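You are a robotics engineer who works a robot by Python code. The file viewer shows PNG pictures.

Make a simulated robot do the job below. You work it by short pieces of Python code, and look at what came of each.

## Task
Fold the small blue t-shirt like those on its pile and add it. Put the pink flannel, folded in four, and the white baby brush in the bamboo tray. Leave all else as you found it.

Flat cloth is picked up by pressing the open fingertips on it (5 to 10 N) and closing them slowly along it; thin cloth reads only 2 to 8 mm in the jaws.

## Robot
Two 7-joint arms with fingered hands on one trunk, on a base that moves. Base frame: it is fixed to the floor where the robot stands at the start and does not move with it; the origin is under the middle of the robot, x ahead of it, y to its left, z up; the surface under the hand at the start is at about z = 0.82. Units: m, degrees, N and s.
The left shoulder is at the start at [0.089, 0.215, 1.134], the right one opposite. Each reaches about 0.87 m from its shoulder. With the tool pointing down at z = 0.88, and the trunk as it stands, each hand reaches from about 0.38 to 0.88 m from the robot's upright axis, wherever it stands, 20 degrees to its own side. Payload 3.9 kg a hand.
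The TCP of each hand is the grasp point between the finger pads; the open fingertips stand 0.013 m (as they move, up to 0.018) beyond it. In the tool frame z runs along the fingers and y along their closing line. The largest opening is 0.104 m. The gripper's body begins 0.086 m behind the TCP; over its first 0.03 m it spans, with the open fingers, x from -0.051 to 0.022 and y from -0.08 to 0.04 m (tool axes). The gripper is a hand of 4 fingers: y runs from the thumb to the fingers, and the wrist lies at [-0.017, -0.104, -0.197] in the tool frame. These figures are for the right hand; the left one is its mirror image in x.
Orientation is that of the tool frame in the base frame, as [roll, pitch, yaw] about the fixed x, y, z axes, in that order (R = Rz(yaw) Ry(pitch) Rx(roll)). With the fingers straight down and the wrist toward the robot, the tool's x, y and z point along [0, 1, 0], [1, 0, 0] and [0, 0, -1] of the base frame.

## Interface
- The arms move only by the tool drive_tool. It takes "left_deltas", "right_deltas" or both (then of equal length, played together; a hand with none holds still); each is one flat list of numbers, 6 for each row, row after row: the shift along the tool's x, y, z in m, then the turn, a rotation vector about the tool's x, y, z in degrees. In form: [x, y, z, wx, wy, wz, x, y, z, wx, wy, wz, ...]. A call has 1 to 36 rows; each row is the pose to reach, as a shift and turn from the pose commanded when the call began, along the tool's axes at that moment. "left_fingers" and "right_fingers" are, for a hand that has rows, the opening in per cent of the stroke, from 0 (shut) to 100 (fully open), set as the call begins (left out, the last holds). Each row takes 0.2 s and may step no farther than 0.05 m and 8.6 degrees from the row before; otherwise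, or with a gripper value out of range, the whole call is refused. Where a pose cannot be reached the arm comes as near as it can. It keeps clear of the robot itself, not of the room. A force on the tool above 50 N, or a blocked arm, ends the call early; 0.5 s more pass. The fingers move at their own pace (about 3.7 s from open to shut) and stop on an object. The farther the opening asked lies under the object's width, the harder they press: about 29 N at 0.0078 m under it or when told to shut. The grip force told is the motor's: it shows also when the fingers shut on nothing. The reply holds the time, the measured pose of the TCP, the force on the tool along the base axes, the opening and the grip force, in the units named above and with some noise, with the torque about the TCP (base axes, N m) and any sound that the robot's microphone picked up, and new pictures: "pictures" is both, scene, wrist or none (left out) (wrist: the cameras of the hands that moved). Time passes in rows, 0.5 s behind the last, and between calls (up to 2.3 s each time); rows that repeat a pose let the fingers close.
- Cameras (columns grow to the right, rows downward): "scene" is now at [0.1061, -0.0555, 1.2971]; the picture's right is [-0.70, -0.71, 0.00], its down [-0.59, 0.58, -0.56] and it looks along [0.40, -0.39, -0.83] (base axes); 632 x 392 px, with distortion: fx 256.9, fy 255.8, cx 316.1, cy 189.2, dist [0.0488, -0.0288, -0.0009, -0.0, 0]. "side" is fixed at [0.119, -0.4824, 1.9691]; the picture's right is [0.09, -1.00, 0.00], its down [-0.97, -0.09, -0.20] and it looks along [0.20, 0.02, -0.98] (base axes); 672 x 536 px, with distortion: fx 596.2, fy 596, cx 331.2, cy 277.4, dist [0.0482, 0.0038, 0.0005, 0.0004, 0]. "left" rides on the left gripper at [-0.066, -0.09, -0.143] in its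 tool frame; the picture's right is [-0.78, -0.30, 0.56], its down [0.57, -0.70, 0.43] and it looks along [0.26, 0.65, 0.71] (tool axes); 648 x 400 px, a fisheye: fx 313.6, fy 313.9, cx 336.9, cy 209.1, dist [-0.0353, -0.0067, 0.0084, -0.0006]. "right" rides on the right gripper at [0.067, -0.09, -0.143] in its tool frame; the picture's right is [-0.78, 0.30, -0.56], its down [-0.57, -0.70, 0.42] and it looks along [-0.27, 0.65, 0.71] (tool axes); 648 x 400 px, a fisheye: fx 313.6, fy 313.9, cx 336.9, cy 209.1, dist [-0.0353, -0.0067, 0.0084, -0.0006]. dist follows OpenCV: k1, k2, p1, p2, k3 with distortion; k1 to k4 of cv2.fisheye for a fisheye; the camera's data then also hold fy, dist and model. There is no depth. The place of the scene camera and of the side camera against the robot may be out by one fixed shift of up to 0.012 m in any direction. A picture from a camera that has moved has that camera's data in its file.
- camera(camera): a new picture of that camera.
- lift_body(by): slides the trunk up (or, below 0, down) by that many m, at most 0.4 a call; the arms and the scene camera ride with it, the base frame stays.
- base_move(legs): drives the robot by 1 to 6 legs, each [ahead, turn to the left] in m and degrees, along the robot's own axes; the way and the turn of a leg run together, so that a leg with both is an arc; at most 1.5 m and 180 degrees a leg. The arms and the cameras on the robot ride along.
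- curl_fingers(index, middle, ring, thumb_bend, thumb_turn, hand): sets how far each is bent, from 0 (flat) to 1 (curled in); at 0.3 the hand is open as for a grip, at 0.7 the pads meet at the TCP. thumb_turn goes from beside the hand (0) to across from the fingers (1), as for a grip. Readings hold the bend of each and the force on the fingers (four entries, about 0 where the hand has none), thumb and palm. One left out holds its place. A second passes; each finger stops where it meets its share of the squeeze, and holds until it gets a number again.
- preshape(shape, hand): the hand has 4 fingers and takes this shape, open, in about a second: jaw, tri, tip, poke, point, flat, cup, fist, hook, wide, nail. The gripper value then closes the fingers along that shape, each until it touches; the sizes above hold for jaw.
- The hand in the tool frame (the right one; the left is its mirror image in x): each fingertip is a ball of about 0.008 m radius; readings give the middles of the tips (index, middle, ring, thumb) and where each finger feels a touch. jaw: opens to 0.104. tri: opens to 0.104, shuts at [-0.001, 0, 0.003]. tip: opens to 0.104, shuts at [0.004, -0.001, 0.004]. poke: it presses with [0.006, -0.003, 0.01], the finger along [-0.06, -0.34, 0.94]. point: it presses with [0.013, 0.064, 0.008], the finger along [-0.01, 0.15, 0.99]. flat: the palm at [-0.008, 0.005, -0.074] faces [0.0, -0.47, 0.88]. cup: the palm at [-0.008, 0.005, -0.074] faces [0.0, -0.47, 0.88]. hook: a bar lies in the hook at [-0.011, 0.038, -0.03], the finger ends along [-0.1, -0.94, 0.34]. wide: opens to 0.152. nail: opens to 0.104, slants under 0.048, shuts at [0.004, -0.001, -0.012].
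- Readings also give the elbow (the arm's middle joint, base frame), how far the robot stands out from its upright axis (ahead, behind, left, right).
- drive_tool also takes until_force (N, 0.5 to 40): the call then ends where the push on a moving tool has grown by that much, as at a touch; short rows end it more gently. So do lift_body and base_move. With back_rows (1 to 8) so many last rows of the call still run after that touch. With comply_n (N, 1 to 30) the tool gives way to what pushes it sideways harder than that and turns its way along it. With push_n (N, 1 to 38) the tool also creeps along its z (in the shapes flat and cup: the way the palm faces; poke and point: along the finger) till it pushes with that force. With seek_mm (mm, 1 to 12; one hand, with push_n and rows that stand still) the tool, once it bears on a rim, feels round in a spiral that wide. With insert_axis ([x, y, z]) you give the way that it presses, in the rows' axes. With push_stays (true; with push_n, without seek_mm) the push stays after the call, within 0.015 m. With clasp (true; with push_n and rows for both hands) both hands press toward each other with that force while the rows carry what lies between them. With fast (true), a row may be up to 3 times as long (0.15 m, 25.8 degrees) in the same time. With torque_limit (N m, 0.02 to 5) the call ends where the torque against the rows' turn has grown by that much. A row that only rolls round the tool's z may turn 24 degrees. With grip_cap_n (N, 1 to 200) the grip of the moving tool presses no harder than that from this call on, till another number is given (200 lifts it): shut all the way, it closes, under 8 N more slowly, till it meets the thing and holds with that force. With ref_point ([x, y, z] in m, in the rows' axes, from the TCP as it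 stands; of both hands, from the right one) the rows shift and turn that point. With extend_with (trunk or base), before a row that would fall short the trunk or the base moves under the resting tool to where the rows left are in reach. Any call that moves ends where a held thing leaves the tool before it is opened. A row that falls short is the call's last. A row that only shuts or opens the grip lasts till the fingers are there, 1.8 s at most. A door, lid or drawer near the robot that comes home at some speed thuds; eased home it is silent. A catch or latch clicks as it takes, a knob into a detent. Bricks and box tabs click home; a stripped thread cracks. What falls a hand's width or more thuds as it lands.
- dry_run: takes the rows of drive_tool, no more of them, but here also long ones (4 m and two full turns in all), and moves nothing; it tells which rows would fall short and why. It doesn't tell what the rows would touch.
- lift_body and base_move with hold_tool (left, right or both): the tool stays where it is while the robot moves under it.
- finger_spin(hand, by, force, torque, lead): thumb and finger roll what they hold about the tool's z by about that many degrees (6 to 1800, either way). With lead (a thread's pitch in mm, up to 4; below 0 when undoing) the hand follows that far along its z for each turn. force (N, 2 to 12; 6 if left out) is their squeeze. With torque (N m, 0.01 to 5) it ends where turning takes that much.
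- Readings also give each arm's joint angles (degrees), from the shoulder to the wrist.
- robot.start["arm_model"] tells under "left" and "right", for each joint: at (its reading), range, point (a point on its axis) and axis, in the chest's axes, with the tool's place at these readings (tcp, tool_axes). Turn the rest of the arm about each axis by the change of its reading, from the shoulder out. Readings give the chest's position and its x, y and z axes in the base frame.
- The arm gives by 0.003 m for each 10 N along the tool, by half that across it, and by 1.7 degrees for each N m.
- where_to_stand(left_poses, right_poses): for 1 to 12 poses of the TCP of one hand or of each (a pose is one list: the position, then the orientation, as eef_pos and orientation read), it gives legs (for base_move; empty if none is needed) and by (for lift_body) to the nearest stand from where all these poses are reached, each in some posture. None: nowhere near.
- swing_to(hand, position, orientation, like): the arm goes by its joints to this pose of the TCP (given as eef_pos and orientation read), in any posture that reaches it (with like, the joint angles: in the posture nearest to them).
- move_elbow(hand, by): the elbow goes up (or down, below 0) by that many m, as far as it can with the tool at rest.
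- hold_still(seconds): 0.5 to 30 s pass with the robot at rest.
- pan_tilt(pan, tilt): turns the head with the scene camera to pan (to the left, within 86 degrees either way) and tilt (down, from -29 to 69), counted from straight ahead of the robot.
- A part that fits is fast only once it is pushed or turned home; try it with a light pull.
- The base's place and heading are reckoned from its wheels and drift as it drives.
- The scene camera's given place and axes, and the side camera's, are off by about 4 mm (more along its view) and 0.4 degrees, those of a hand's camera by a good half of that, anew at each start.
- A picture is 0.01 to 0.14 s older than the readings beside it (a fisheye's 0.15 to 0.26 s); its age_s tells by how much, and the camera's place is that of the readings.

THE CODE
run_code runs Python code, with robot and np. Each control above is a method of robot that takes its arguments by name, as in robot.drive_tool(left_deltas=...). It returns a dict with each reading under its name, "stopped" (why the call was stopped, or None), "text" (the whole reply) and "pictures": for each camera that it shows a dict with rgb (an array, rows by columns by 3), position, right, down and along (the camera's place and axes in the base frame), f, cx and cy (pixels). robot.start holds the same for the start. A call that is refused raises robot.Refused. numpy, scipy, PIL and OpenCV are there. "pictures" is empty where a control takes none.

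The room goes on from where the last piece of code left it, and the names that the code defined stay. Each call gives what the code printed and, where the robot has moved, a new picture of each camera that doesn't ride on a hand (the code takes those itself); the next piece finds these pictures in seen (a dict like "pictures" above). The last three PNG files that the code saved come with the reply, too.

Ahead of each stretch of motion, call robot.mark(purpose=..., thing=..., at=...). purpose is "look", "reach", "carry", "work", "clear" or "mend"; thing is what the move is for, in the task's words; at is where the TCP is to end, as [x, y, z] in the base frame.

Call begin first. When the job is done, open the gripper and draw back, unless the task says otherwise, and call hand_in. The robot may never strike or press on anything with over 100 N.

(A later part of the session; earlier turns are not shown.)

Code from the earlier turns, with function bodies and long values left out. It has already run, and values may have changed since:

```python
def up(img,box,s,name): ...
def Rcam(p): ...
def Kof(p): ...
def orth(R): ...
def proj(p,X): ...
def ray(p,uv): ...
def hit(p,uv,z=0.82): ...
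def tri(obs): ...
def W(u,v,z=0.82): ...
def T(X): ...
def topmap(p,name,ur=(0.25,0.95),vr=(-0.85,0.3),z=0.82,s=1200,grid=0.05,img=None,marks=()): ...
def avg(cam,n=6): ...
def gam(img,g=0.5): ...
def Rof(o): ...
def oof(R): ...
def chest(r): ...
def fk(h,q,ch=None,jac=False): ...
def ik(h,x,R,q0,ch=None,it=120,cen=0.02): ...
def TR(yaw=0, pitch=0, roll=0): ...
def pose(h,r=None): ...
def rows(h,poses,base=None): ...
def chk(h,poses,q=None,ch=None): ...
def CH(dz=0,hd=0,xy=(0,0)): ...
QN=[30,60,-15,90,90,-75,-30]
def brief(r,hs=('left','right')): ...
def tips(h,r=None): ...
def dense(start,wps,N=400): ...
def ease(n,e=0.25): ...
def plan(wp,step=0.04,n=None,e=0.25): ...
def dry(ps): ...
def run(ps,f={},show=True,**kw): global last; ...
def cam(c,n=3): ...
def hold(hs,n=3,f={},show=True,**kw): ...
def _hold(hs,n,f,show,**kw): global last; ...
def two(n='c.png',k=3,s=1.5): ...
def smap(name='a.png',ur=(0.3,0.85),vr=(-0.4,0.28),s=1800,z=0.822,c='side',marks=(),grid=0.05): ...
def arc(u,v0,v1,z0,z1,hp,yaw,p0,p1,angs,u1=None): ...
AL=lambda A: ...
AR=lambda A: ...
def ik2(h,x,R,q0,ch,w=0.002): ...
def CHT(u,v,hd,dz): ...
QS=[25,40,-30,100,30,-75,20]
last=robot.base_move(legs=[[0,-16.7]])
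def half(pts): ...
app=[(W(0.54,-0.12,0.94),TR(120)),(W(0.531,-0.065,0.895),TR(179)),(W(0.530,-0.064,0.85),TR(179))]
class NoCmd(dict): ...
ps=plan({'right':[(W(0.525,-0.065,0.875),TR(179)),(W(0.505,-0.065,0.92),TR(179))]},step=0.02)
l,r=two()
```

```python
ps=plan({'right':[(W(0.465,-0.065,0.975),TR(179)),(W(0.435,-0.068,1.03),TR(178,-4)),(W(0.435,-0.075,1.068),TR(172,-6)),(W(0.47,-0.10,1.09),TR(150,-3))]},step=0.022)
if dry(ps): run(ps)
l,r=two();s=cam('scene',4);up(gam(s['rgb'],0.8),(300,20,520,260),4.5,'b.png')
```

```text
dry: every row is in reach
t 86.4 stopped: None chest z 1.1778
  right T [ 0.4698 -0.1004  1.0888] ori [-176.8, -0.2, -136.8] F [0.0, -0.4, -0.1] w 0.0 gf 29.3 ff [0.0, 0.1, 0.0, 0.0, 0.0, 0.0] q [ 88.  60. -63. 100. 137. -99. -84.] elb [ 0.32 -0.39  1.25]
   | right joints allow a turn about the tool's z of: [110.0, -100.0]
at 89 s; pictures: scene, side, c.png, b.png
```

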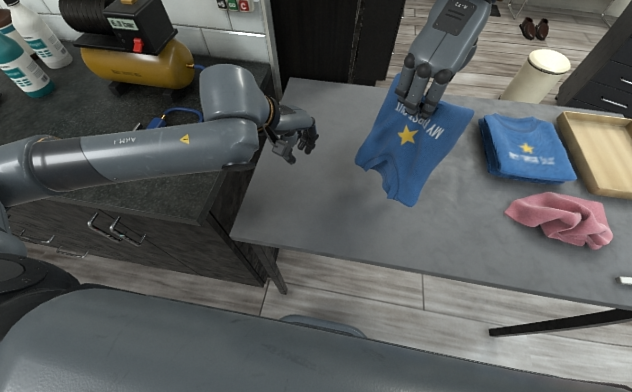

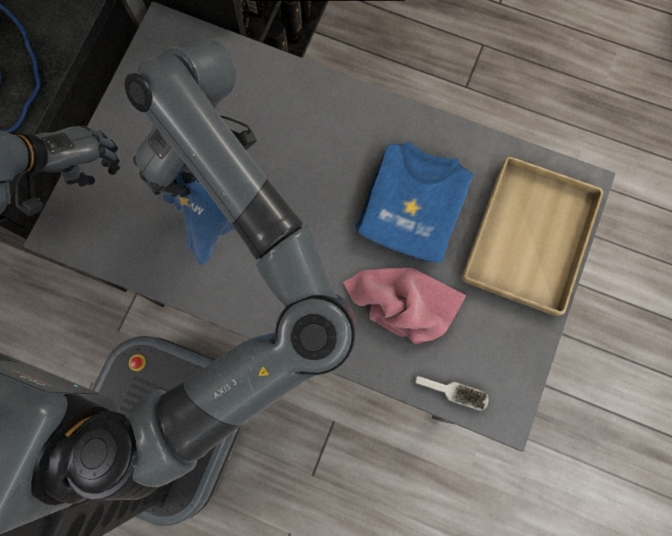

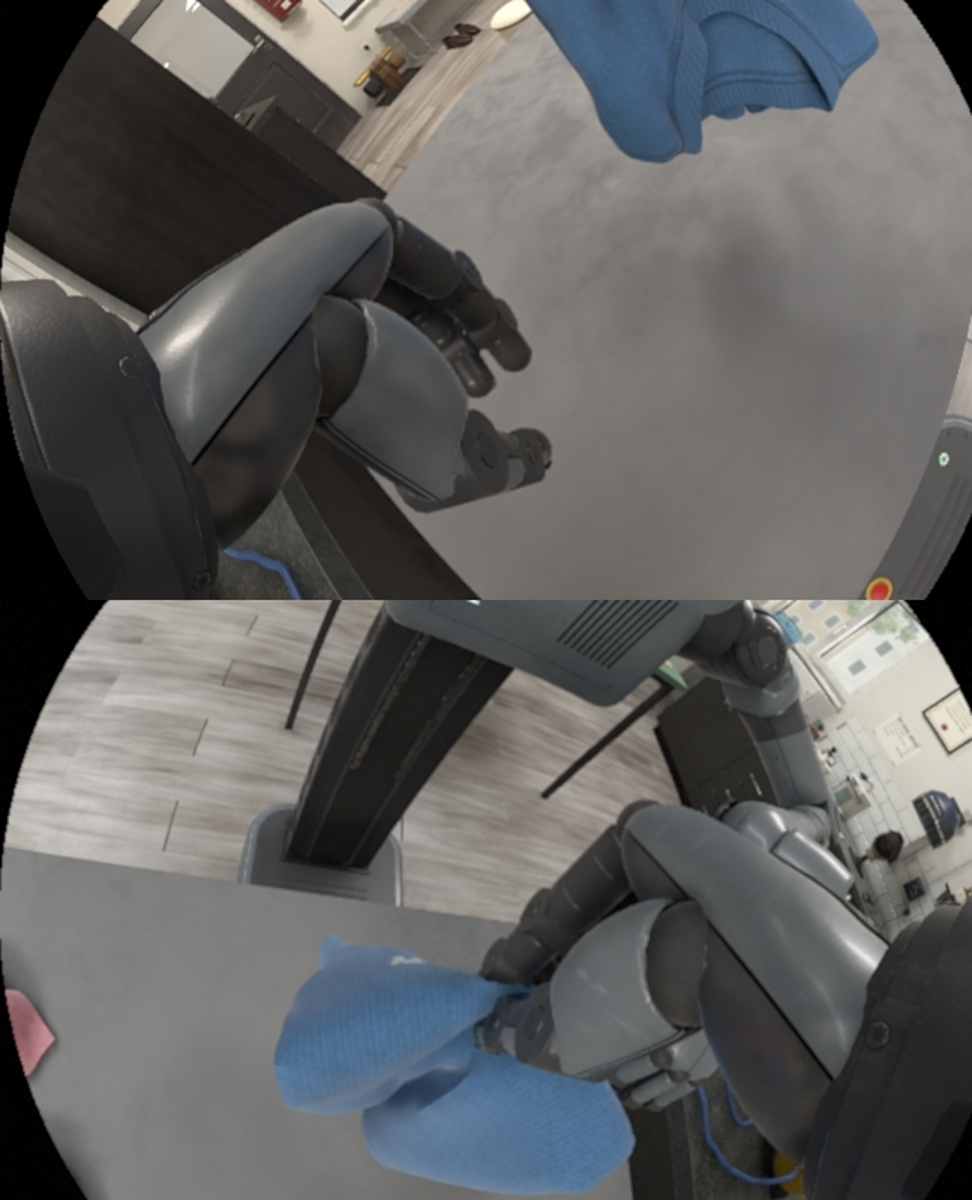

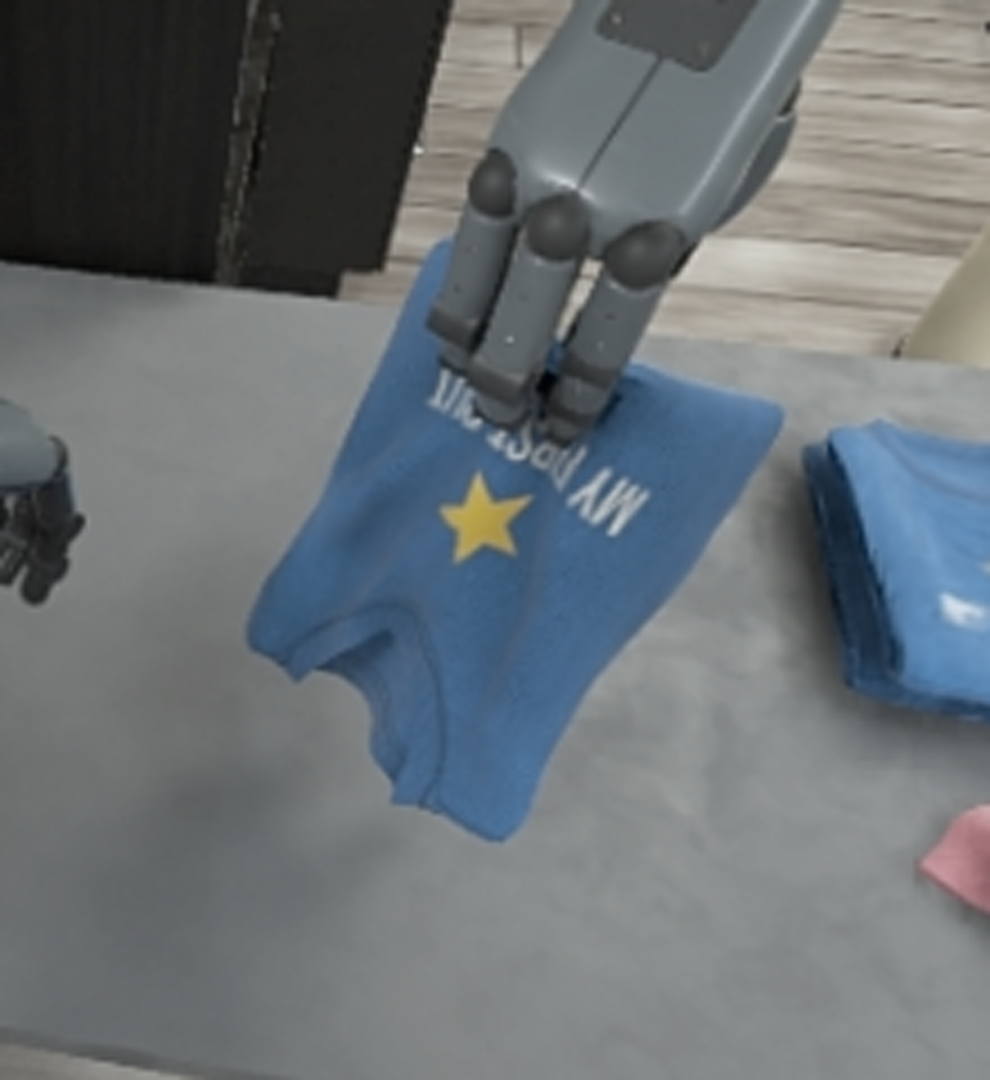

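```python
ps=plan({'right':[(W(0.54,-0.17,1.10),TR(110)),(W(0.66,-0.31,1.105),TR(55)),(W(0.755,-0.437,1.10),TR(2,5))]},step=0.036)
print(len(ps['right']))
if dry(ps): run(ps)
l,r=two();s=cam('scene',4);up(gam(s['rgb'],0.8),(412,0,632,240),4.5,'b.png');sd=cam('side',4);up(gam(sd['rgb'],0.8),(300,20,540,300),4,'a.png')
```

```text
30
dry: every row is in reach
t 95.0 stopped: None chest z 1.1776
  right T [ 0.7551 -0.4357  1.0998] ori [175.1, 0.1, 75.6] F [0.1, -0.1, -0.2] w 0.0 gf 28.8 ff [0.0, 0.0, 0.1, 0.1, 0.0, 0.1] q [ 89.  72. -84.  63.  98. -50.   9.] elb [ 0.28 -0.42  1.26]
   | right joints allow a turn about the tool's z of: [80.0, -20.0]
at 96 s; pictures: scene, side, c.png, b.png, a.png
```

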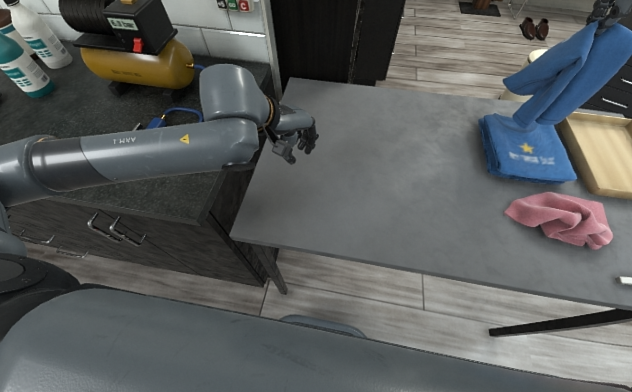

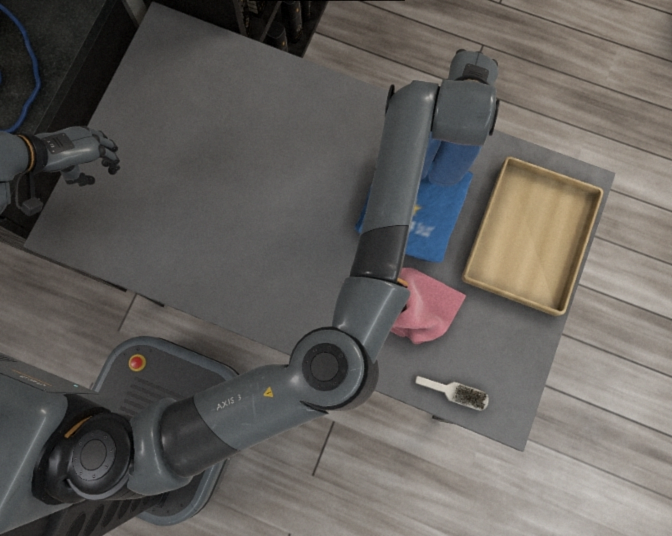

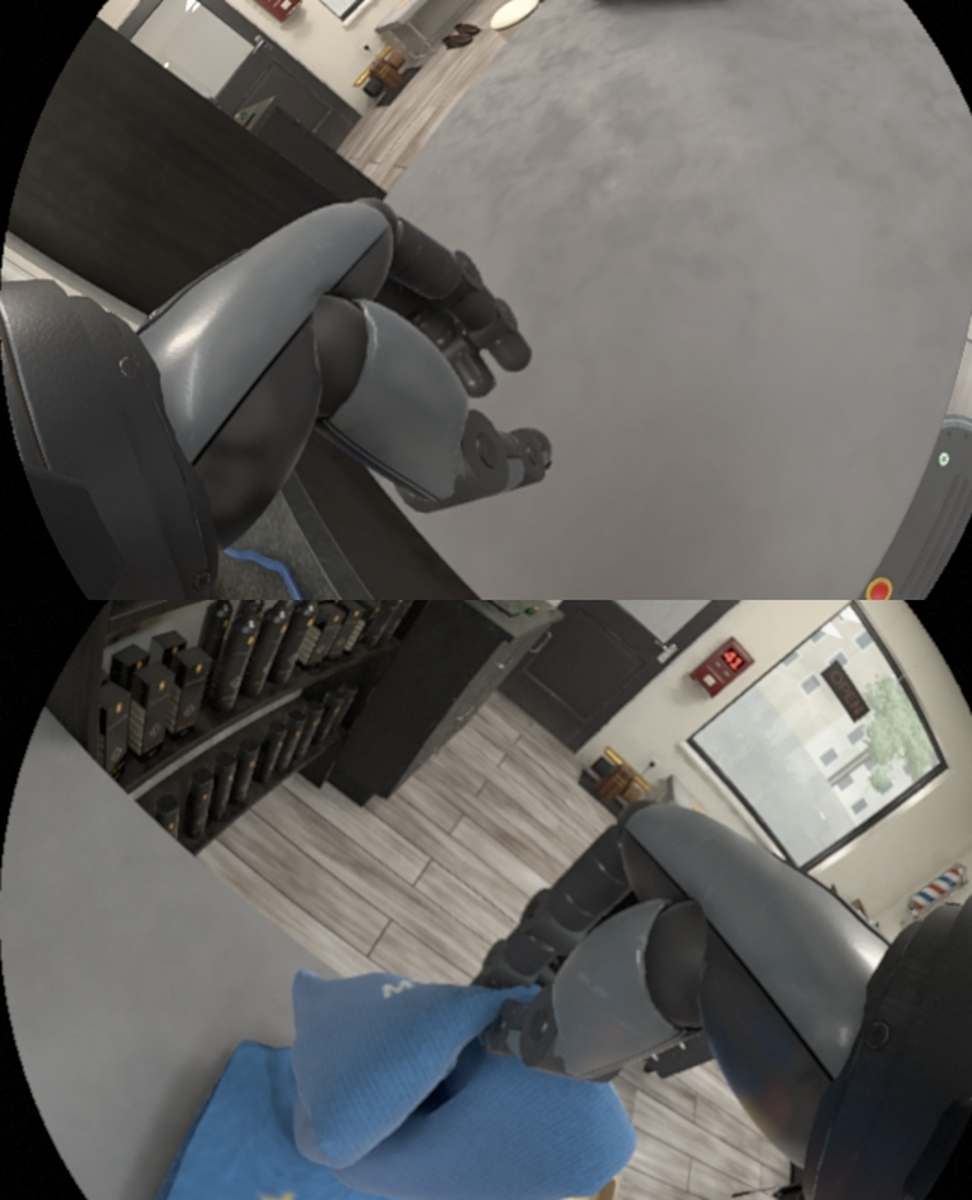

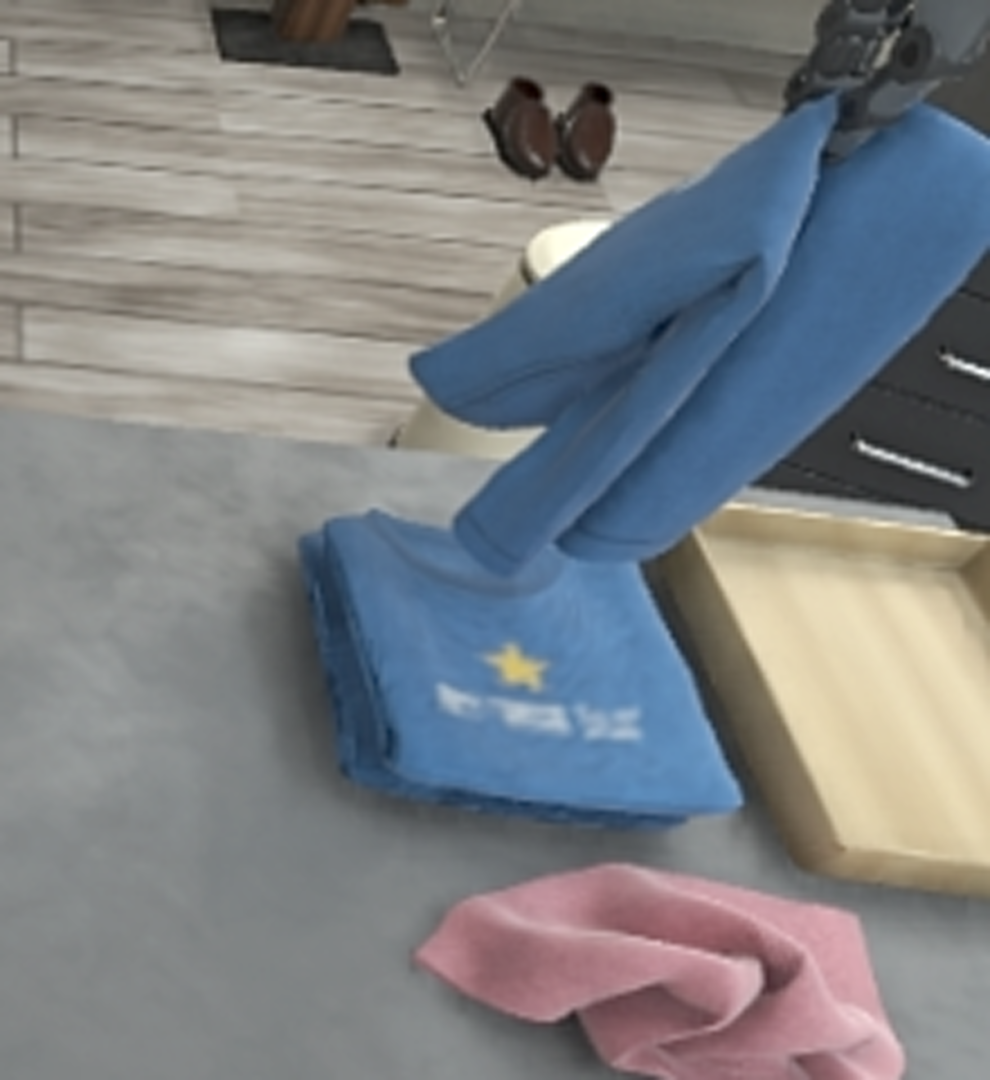

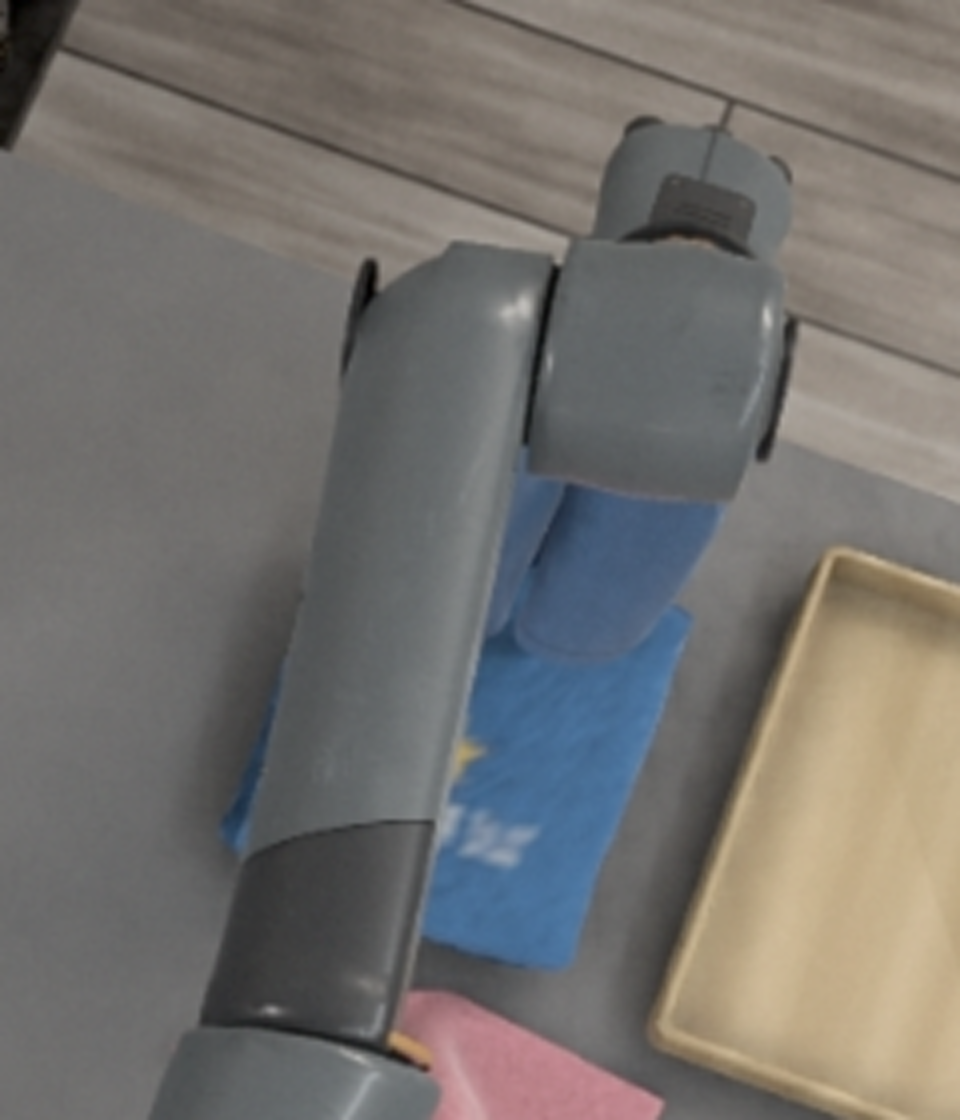

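```python
robot.mark(purpose='mend',thing='small blue t-shirt, lay it flat beside the pile',at=list(W(0.545,-0.21,0.848)))
ps=plan({'right':[(W(0.78,-0.30,1.10),TR(2,3)),(W(0.788,-0.215,1.075),TR(2,2)),(W(0.755,-0.21,1.035),TR(2)),(W(0.69,-0.21,0.98),TR(2)),(W(0.63,-0.21,0.928),TR(2))]},step=0.026)
print(len(ps['right']))
if dry(ps): run(ps)
l,r=two();s=cam('scene',4);up(gam(s['rgb'],0.8),(360,20,560,220),5,'b.png')
```

```text
22
dry: every row is in reach
t 101.2 stopped: None chest z 1.1783
  right T [ 0.6314 -0.2099  0.9289] ori [179.8, -0.1, 75.1] F [-0.2, -0.3, -0.1] w 0.0 gf 28.7 ff [0.1, 0.1, 0.0, 0.0, 0.0, 0.1] q [ 83.  74. -99. 112.  51. -46.  75.] elb [ 0.27 -0.44  1.24]
   | right joints allow a turn about the tool's z of: [130.0, -30.0]
at 101 s; pictures: scene, side, c.png, b.png
```

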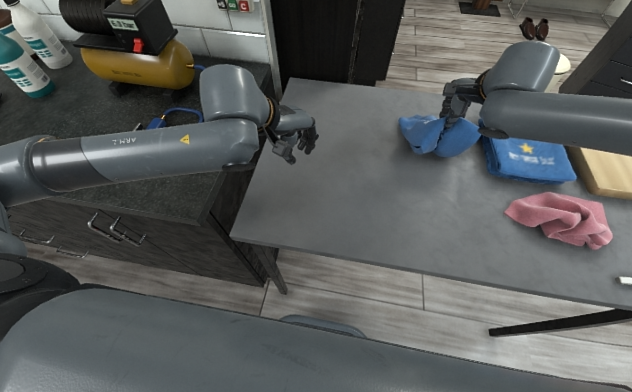

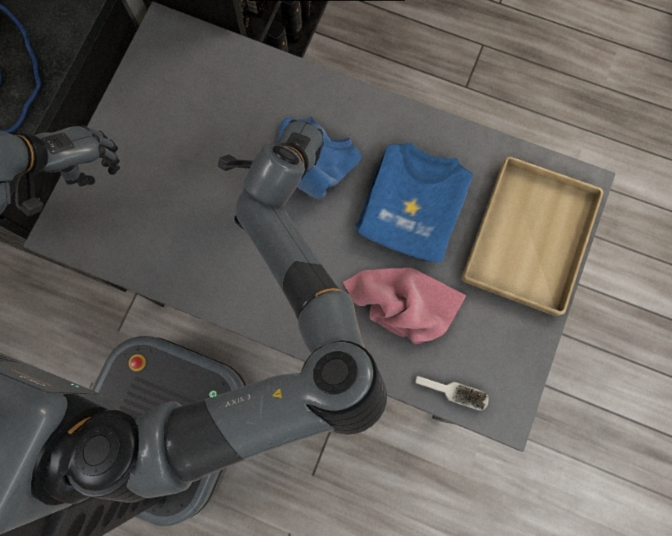

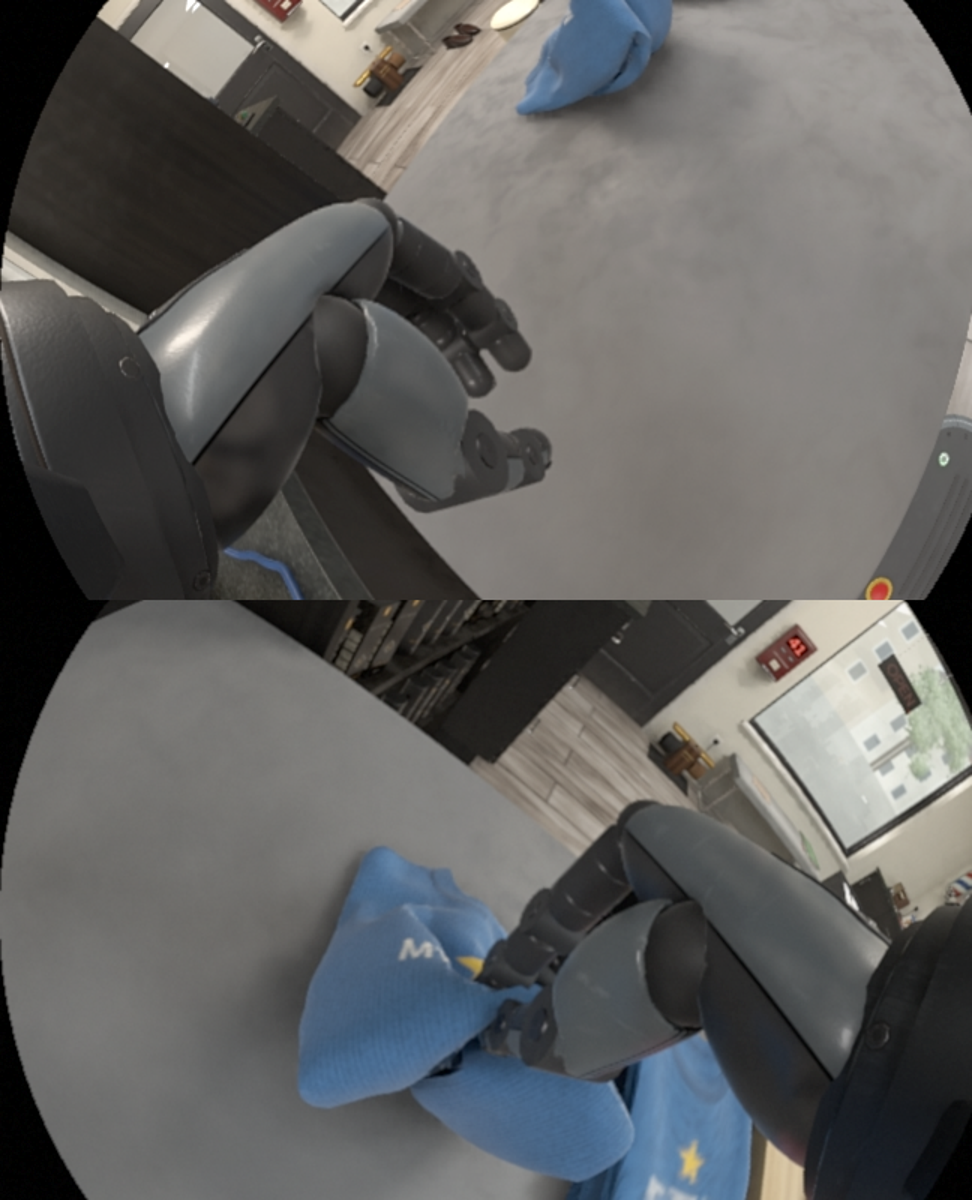

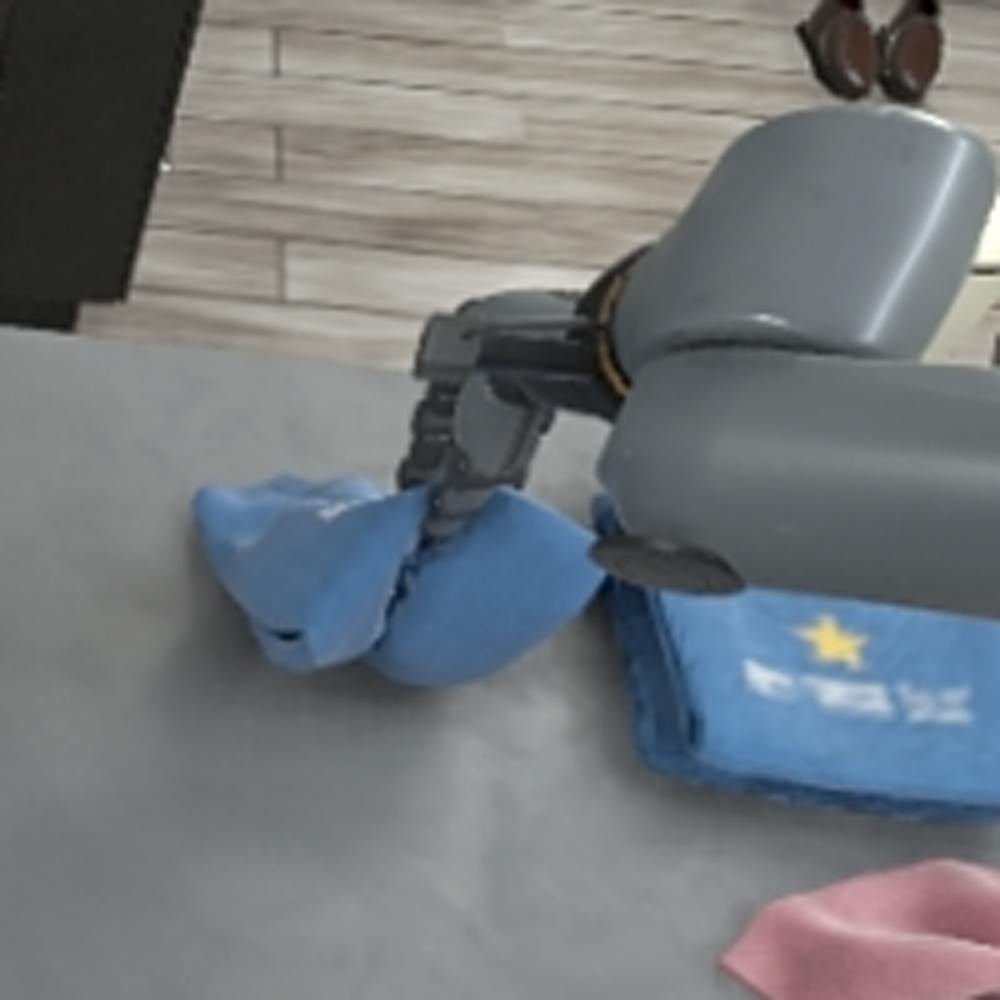

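```python
X,e=tri([(r,(206,330)),(s,(420,152))]);print(T(X),e)
ps=plan({'right':[(W(0.575,-0.205,0.905),TR(2)),(W(0.54,-0.205,0.888),TR(2)),(W(0.532,-0.218,0.866),TR(2)),(W(0.53,-0.228,0.848),TR(2))]},step=0.018)
if dry(ps): run(ps)
l,r=two();s=cam('scene',4);up(gam(s['rgb'],0.8),(360,60,560,260),5,'b.png')
```

```text
[ 0.5723 -0.1661  0.8808] [0.0027, 0.0027]
dry: every row is in reach
t 103.8 stopped: None chest z 1.1775
  right T [ 0.5292 -0.227   0.8481] ori [-179.8, -0.1, 75.2] F [-0.1, 0.1, 1.1] w 0.0 gf 29.3 ff [0.1, 0.0, 0.1, 0.1, 0.0, 0.0] q [  69.   84. -103.  126.   25.  -45.   91.] elb [ 0.22 -0.48  1.21]
   | right joints allow a turn about the tool's z of: [110.0, -40.0]
at 104 s; pictures: scene, side, c.png, b.png
```

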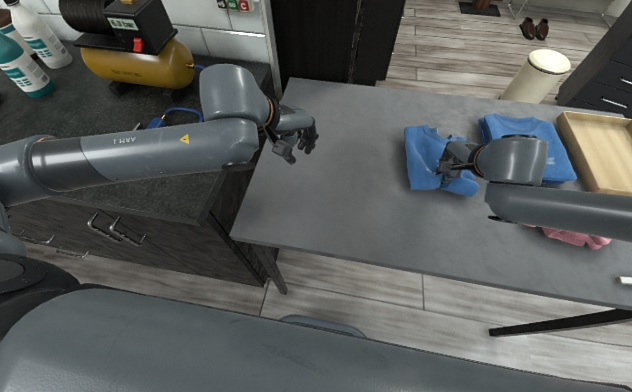

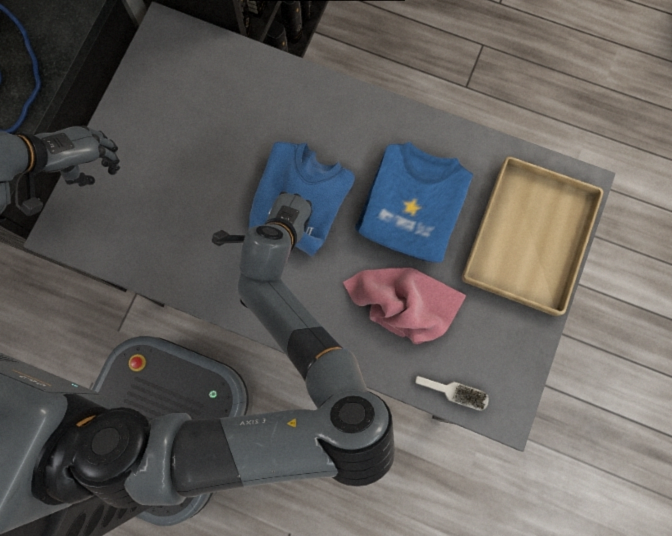

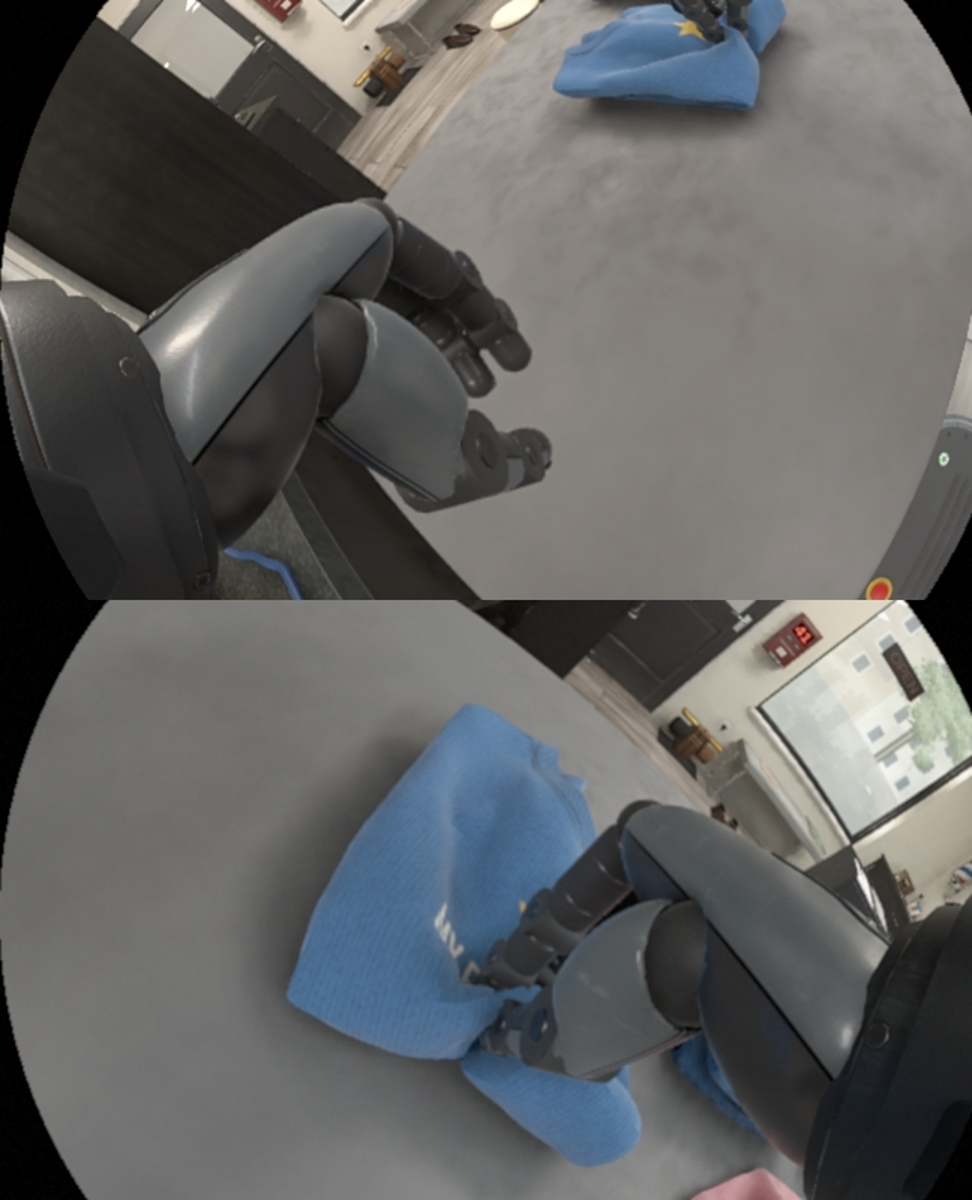

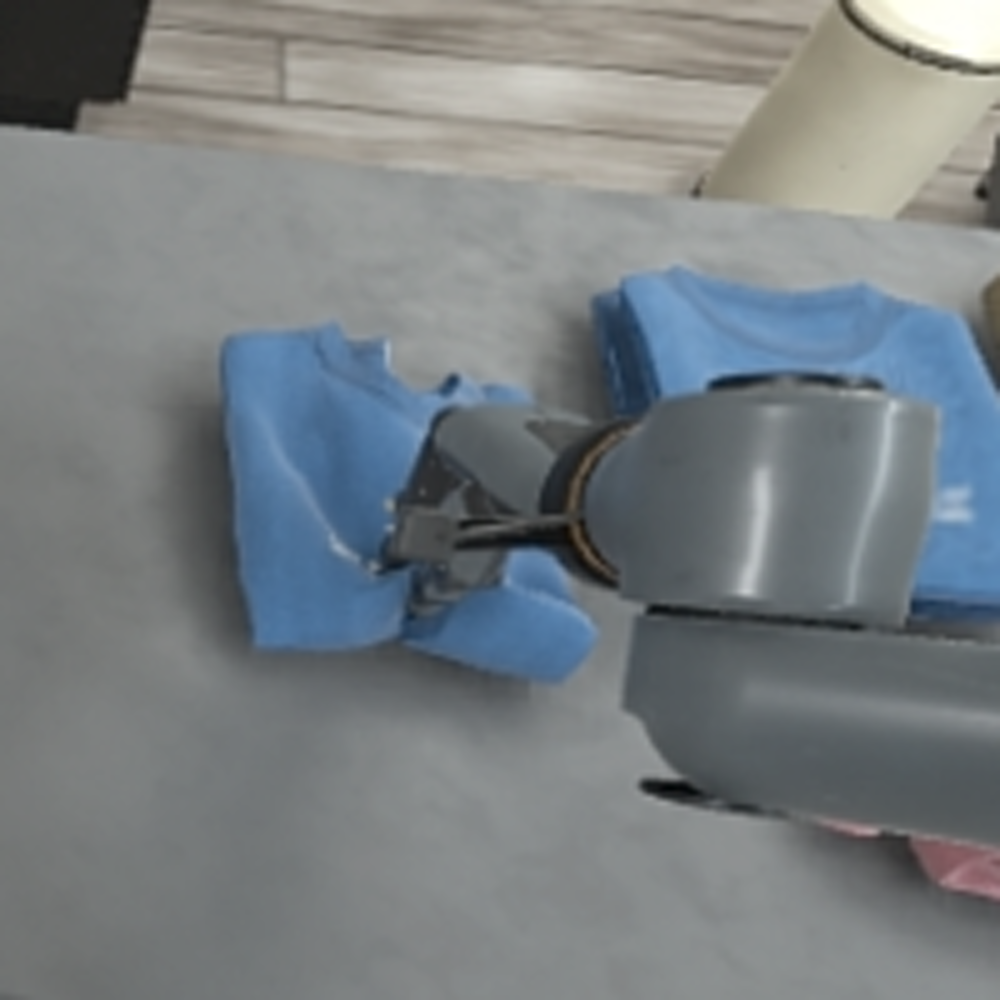

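```python
robot.mark(purpose='clear',thing='small blue t-shirt',at=list(W(0.53,-0.27,0.93)))
hold(('right',),3,{'right':42},show=False)
ps=plan({'right':[(W(0.529,-0.23,0.885),TR(4)),(W(0.52,-0.27,0.935),TR(18,0,6))]},step=0.03)
if dry(ps): run(ps)
l,r=two();s=cam('scene',4);up(gam(s['rgb'],0.8),(360,60,560,260),5,'b.png');smap('a.png',ur=(0.42,0.85),vr=(-0.58,-0.08),s=2400,z=0.835)
```

```text
dry: every row is in reach
t 107.2 stopped: None chest z 1.1795
  right T [ 0.5206 -0.2702  0.935 ] ori [179.8, -6.0, 91.6] F [-0.3, 0.1, -0.4] w 0.0437 gf 0.0 ff [0.1, 0.0, 0.0, 0.0, 0.1, 0.0] q [  83.  101. -104.  131.   64.  -28.   45.] elb [ 0.15 -0.49  1.27]
   | right joints allow a turn about the tool's z of: [170.0, 0.0]
at 107 s; pictures: scene, side, c.png, b.png, a.png
```

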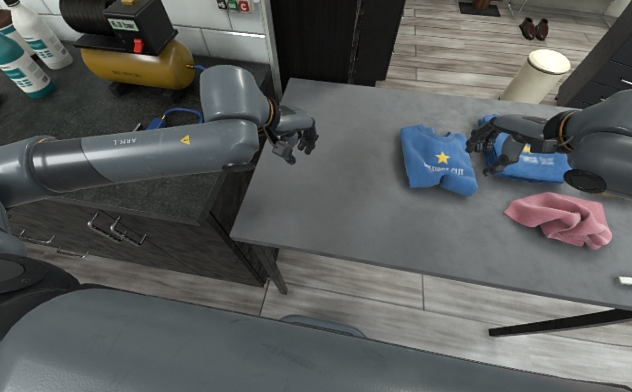

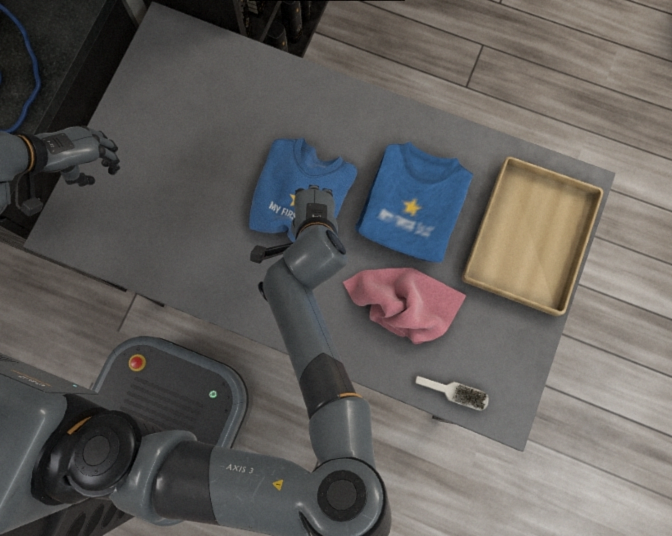

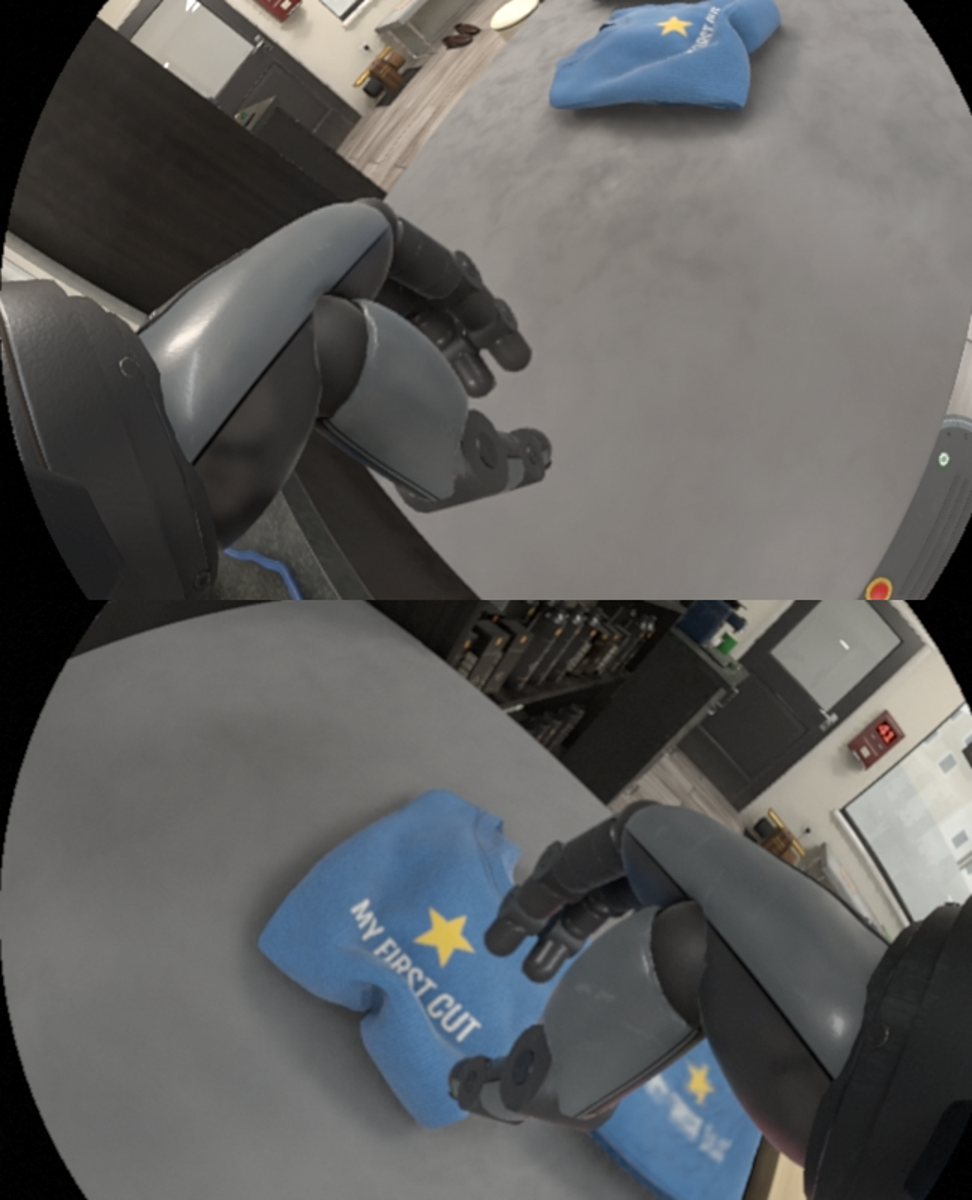

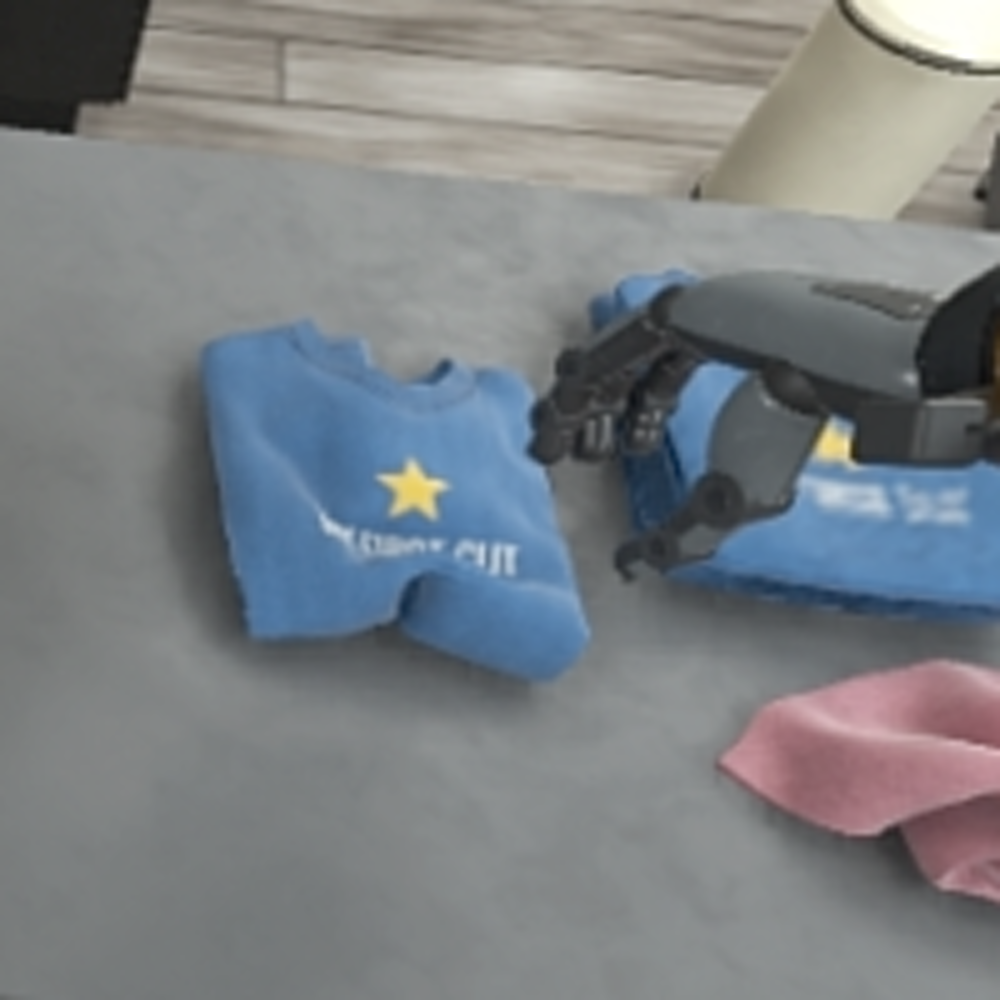

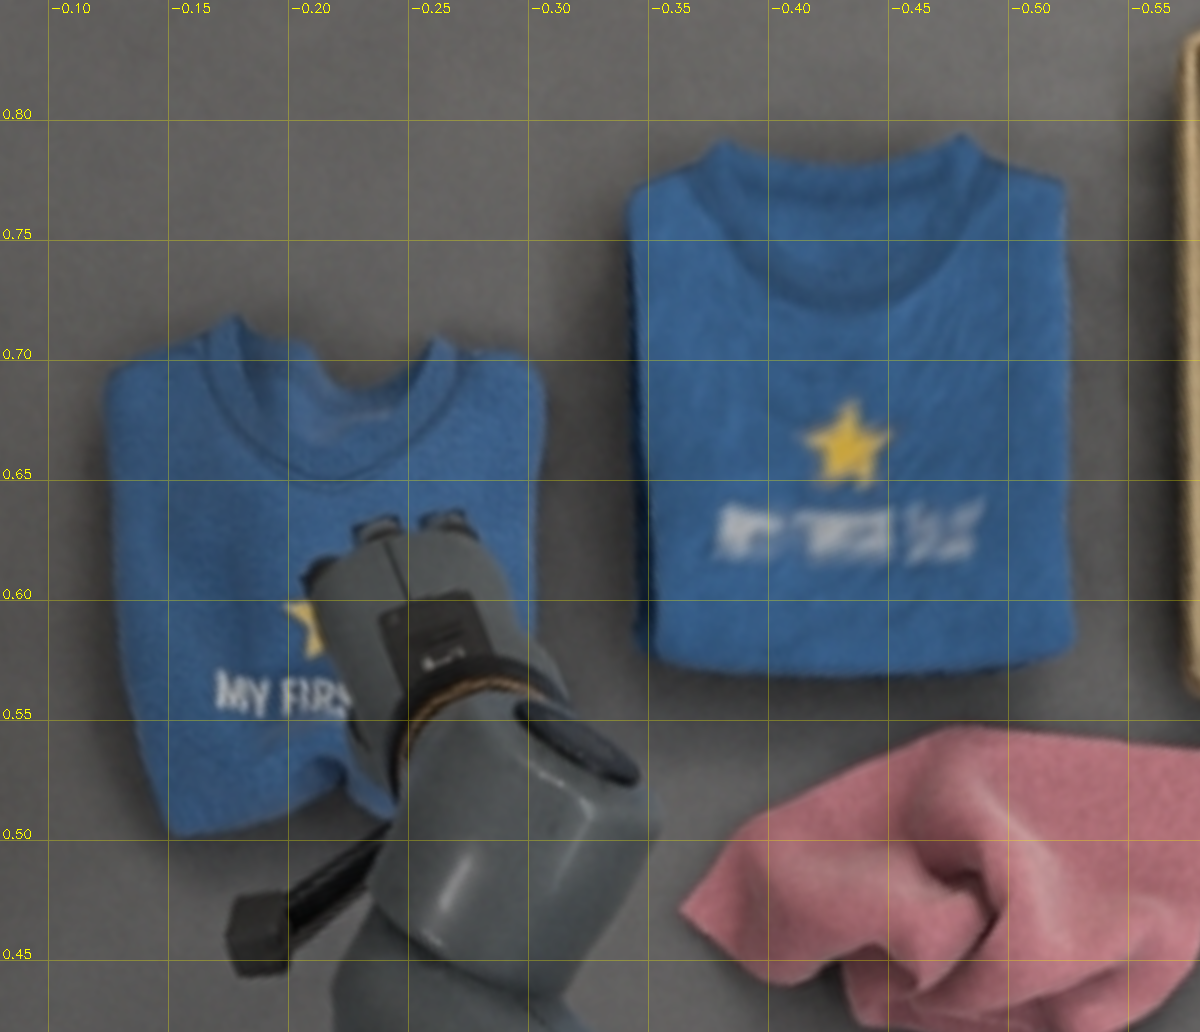

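```python
tests={'Lpick':('left',W(0.53,-0.16,0.84),TR(-20,5,-6)),'Rpick':('right',W(0.53,-0.28,0.84),TR(20,5,6)),
'Lhang':('left',W(0.775,-0.37,1.08),TR(-20,5,-6)),'Rhang':('right',W(0.775,-0.505,1.08),TR(20,5,6)),'Llay':('left',W(0.59,-0.372,0.88),TR(-20,5,-6)),
'tray':('right',W(0.76,-0.675,0.95),TR(0)),'tray2':('right',W(0.80,-0.675,0.85),TR(0,10)),'brush':('right',W(0.355,-0.61,0.835),TR(0)),'flL':('left',W(0.48,-0.39,0.835),TR(-90)),'flR':('right',W(0.525,-0.57,0.835),TR(120)),
'Lfar':('left',W(0.72,-0.04,1.05),TR(-30)),'Rfar':('right',W(0.72,-0.26,1.05),TR(30)),'Lnear':('left',W(0.47,-0.04,0.84),TR(-30)),'Rnear':('right',W(0.47,-0.26,0.84),TR(30))}
for st in((0.10,-0.11,-15,0.07),(0.08,-0.18,-10,0.07),(0.07,-0.22,-5,0.07),(0.06,-0.25,-5,0.07),(0.08,-0.22,-12,0.07)):
    ch=CHT(*st);o=[]
    for k,(h,x,R) in tests.items():
        q,e,a,P=ik2(h,x,R,QS if k[:2]!='fl' else QN,ch)
        o.append('%s:%d%s'%(k,q[3],' BAD%.3f'%e if e>0.003 or a>1 else ''))
    print(st,o)
```

```text
(0.1, -0.11, -15, 0.07) ['Lpick:134', 'Rpick:129', 'Lhang:67', 'Rhang:62', 'Llay:96', 'tray:39', 'tray2:20 BAD0.011', 'brush:132', 'flL:102', 'flR:72', 'Lfar:119', 'Rfar:92', 'Lnear:140 BAD0.024', 'Rnear:138']
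(0.08, -0.18, -10, 0.07) ['Lpick:135', 'Rpick:127', 'Lhang:70', 'Rhang:72', 'Llay:103', 'tray:60', 'tray2:44', 'brush:140', 'flL:108', 'flR:84', 'Lfar:112', 'Rfar:90', 'Lnear:140 BAD0.020', 'Rnear:135']
(0.07, -0.22, -5, 0.07) ['Lpick:133', 'Rpick:127', 'Lhang:67', 'Rhang:78', 'Llay:104', 'tray:70', 'tray2:57', 'brush:140 BAD0.016', 'flL:108', 'flR:91', 'Lfar:105', 'Rfar:90', 'Lnear:140 BAD0.020', 'Rnear:134']
(0.06, -0.25, -5, 0.07) ['Lpick:133', 'Rpick:123', 'Lhang:70', 'Rhang:77', 'Llay:107', 'tray:71', 'tray2:58', 'brush:140 BAD0.015', 'flL:111', 'flR:92', 'Lfar:101', 'Rfar:85', 'Lnear:140 BAD0.011', 'Rnear:129']
(0.08, -0.22, -12, 0.07) ['Lpick:139', 'Rpick:124', 'Lhang:80', 'Rhang:73', 'Llay:112', 'tray:65', 'tray2:50', 'brush:140', 'flL:116', 'flR:87', 'Lfar:113', 'Rfar:84', 'Lnear:140 BAD0.007', 'Rnear:130']
at 107 s; pictures: none, as the robot has not moved
```

```python
robot.mark(purpose='reach',thing='small blue t-shirt, both corners of its fold',at=list(W(0.53,-0.28,0.84)))
last=robot.base_move(legs=[[0,-71],[0.198,0],[0,63]]);brief(last)
b=last['robot x, y, heading'];print(b,T([b[0],b[1],0]),b[2]+16.7)
sA=smap('a.png',ur=(0.28,0.92),vr=(-0.82,-0.05),s=1700,z=0.82);sB=smap('b.png',ur=(0.28,0.92),vr=(-0.82,-0.05),s=1700,z=0.82,c='scene');l,r=two()
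```

```text
t 114.7 stopped: None chest z 1.1793
  left T [ 0.5459 -0.1365  0.936 ] ori [-179.8, 0.0, 35.7] F [0.0, -0.3, 0.3] w 0.0274 gf 0.1 ff [0.0, 0.1, 0.0, 0.0, 0.0, 0.0] q [ 34.  70. -47. 140.  44. -66.  47.] elb [0.33 0.26 1.1 ]
  right T [ 0.5427 -0.5196  0.9349] ori [179.9, -6.0, 83.7] F [-0.3, -0.4, -0.2] w 0.0437 gf 0.2 ff [0.0, 0.0, 0.1, 0.1, 0.0, 0.0] q [  83.  101. -104.  131.   64.  -28.   46.] elb [ 0.14 -0.69  1.27]
[0.0088, -0.1915, -24.6] [ 0.0635 -0.1809  0.    ] -7.900000000000002
at 115 s; pictures: scene, side, a.png, b.png, c.png
```

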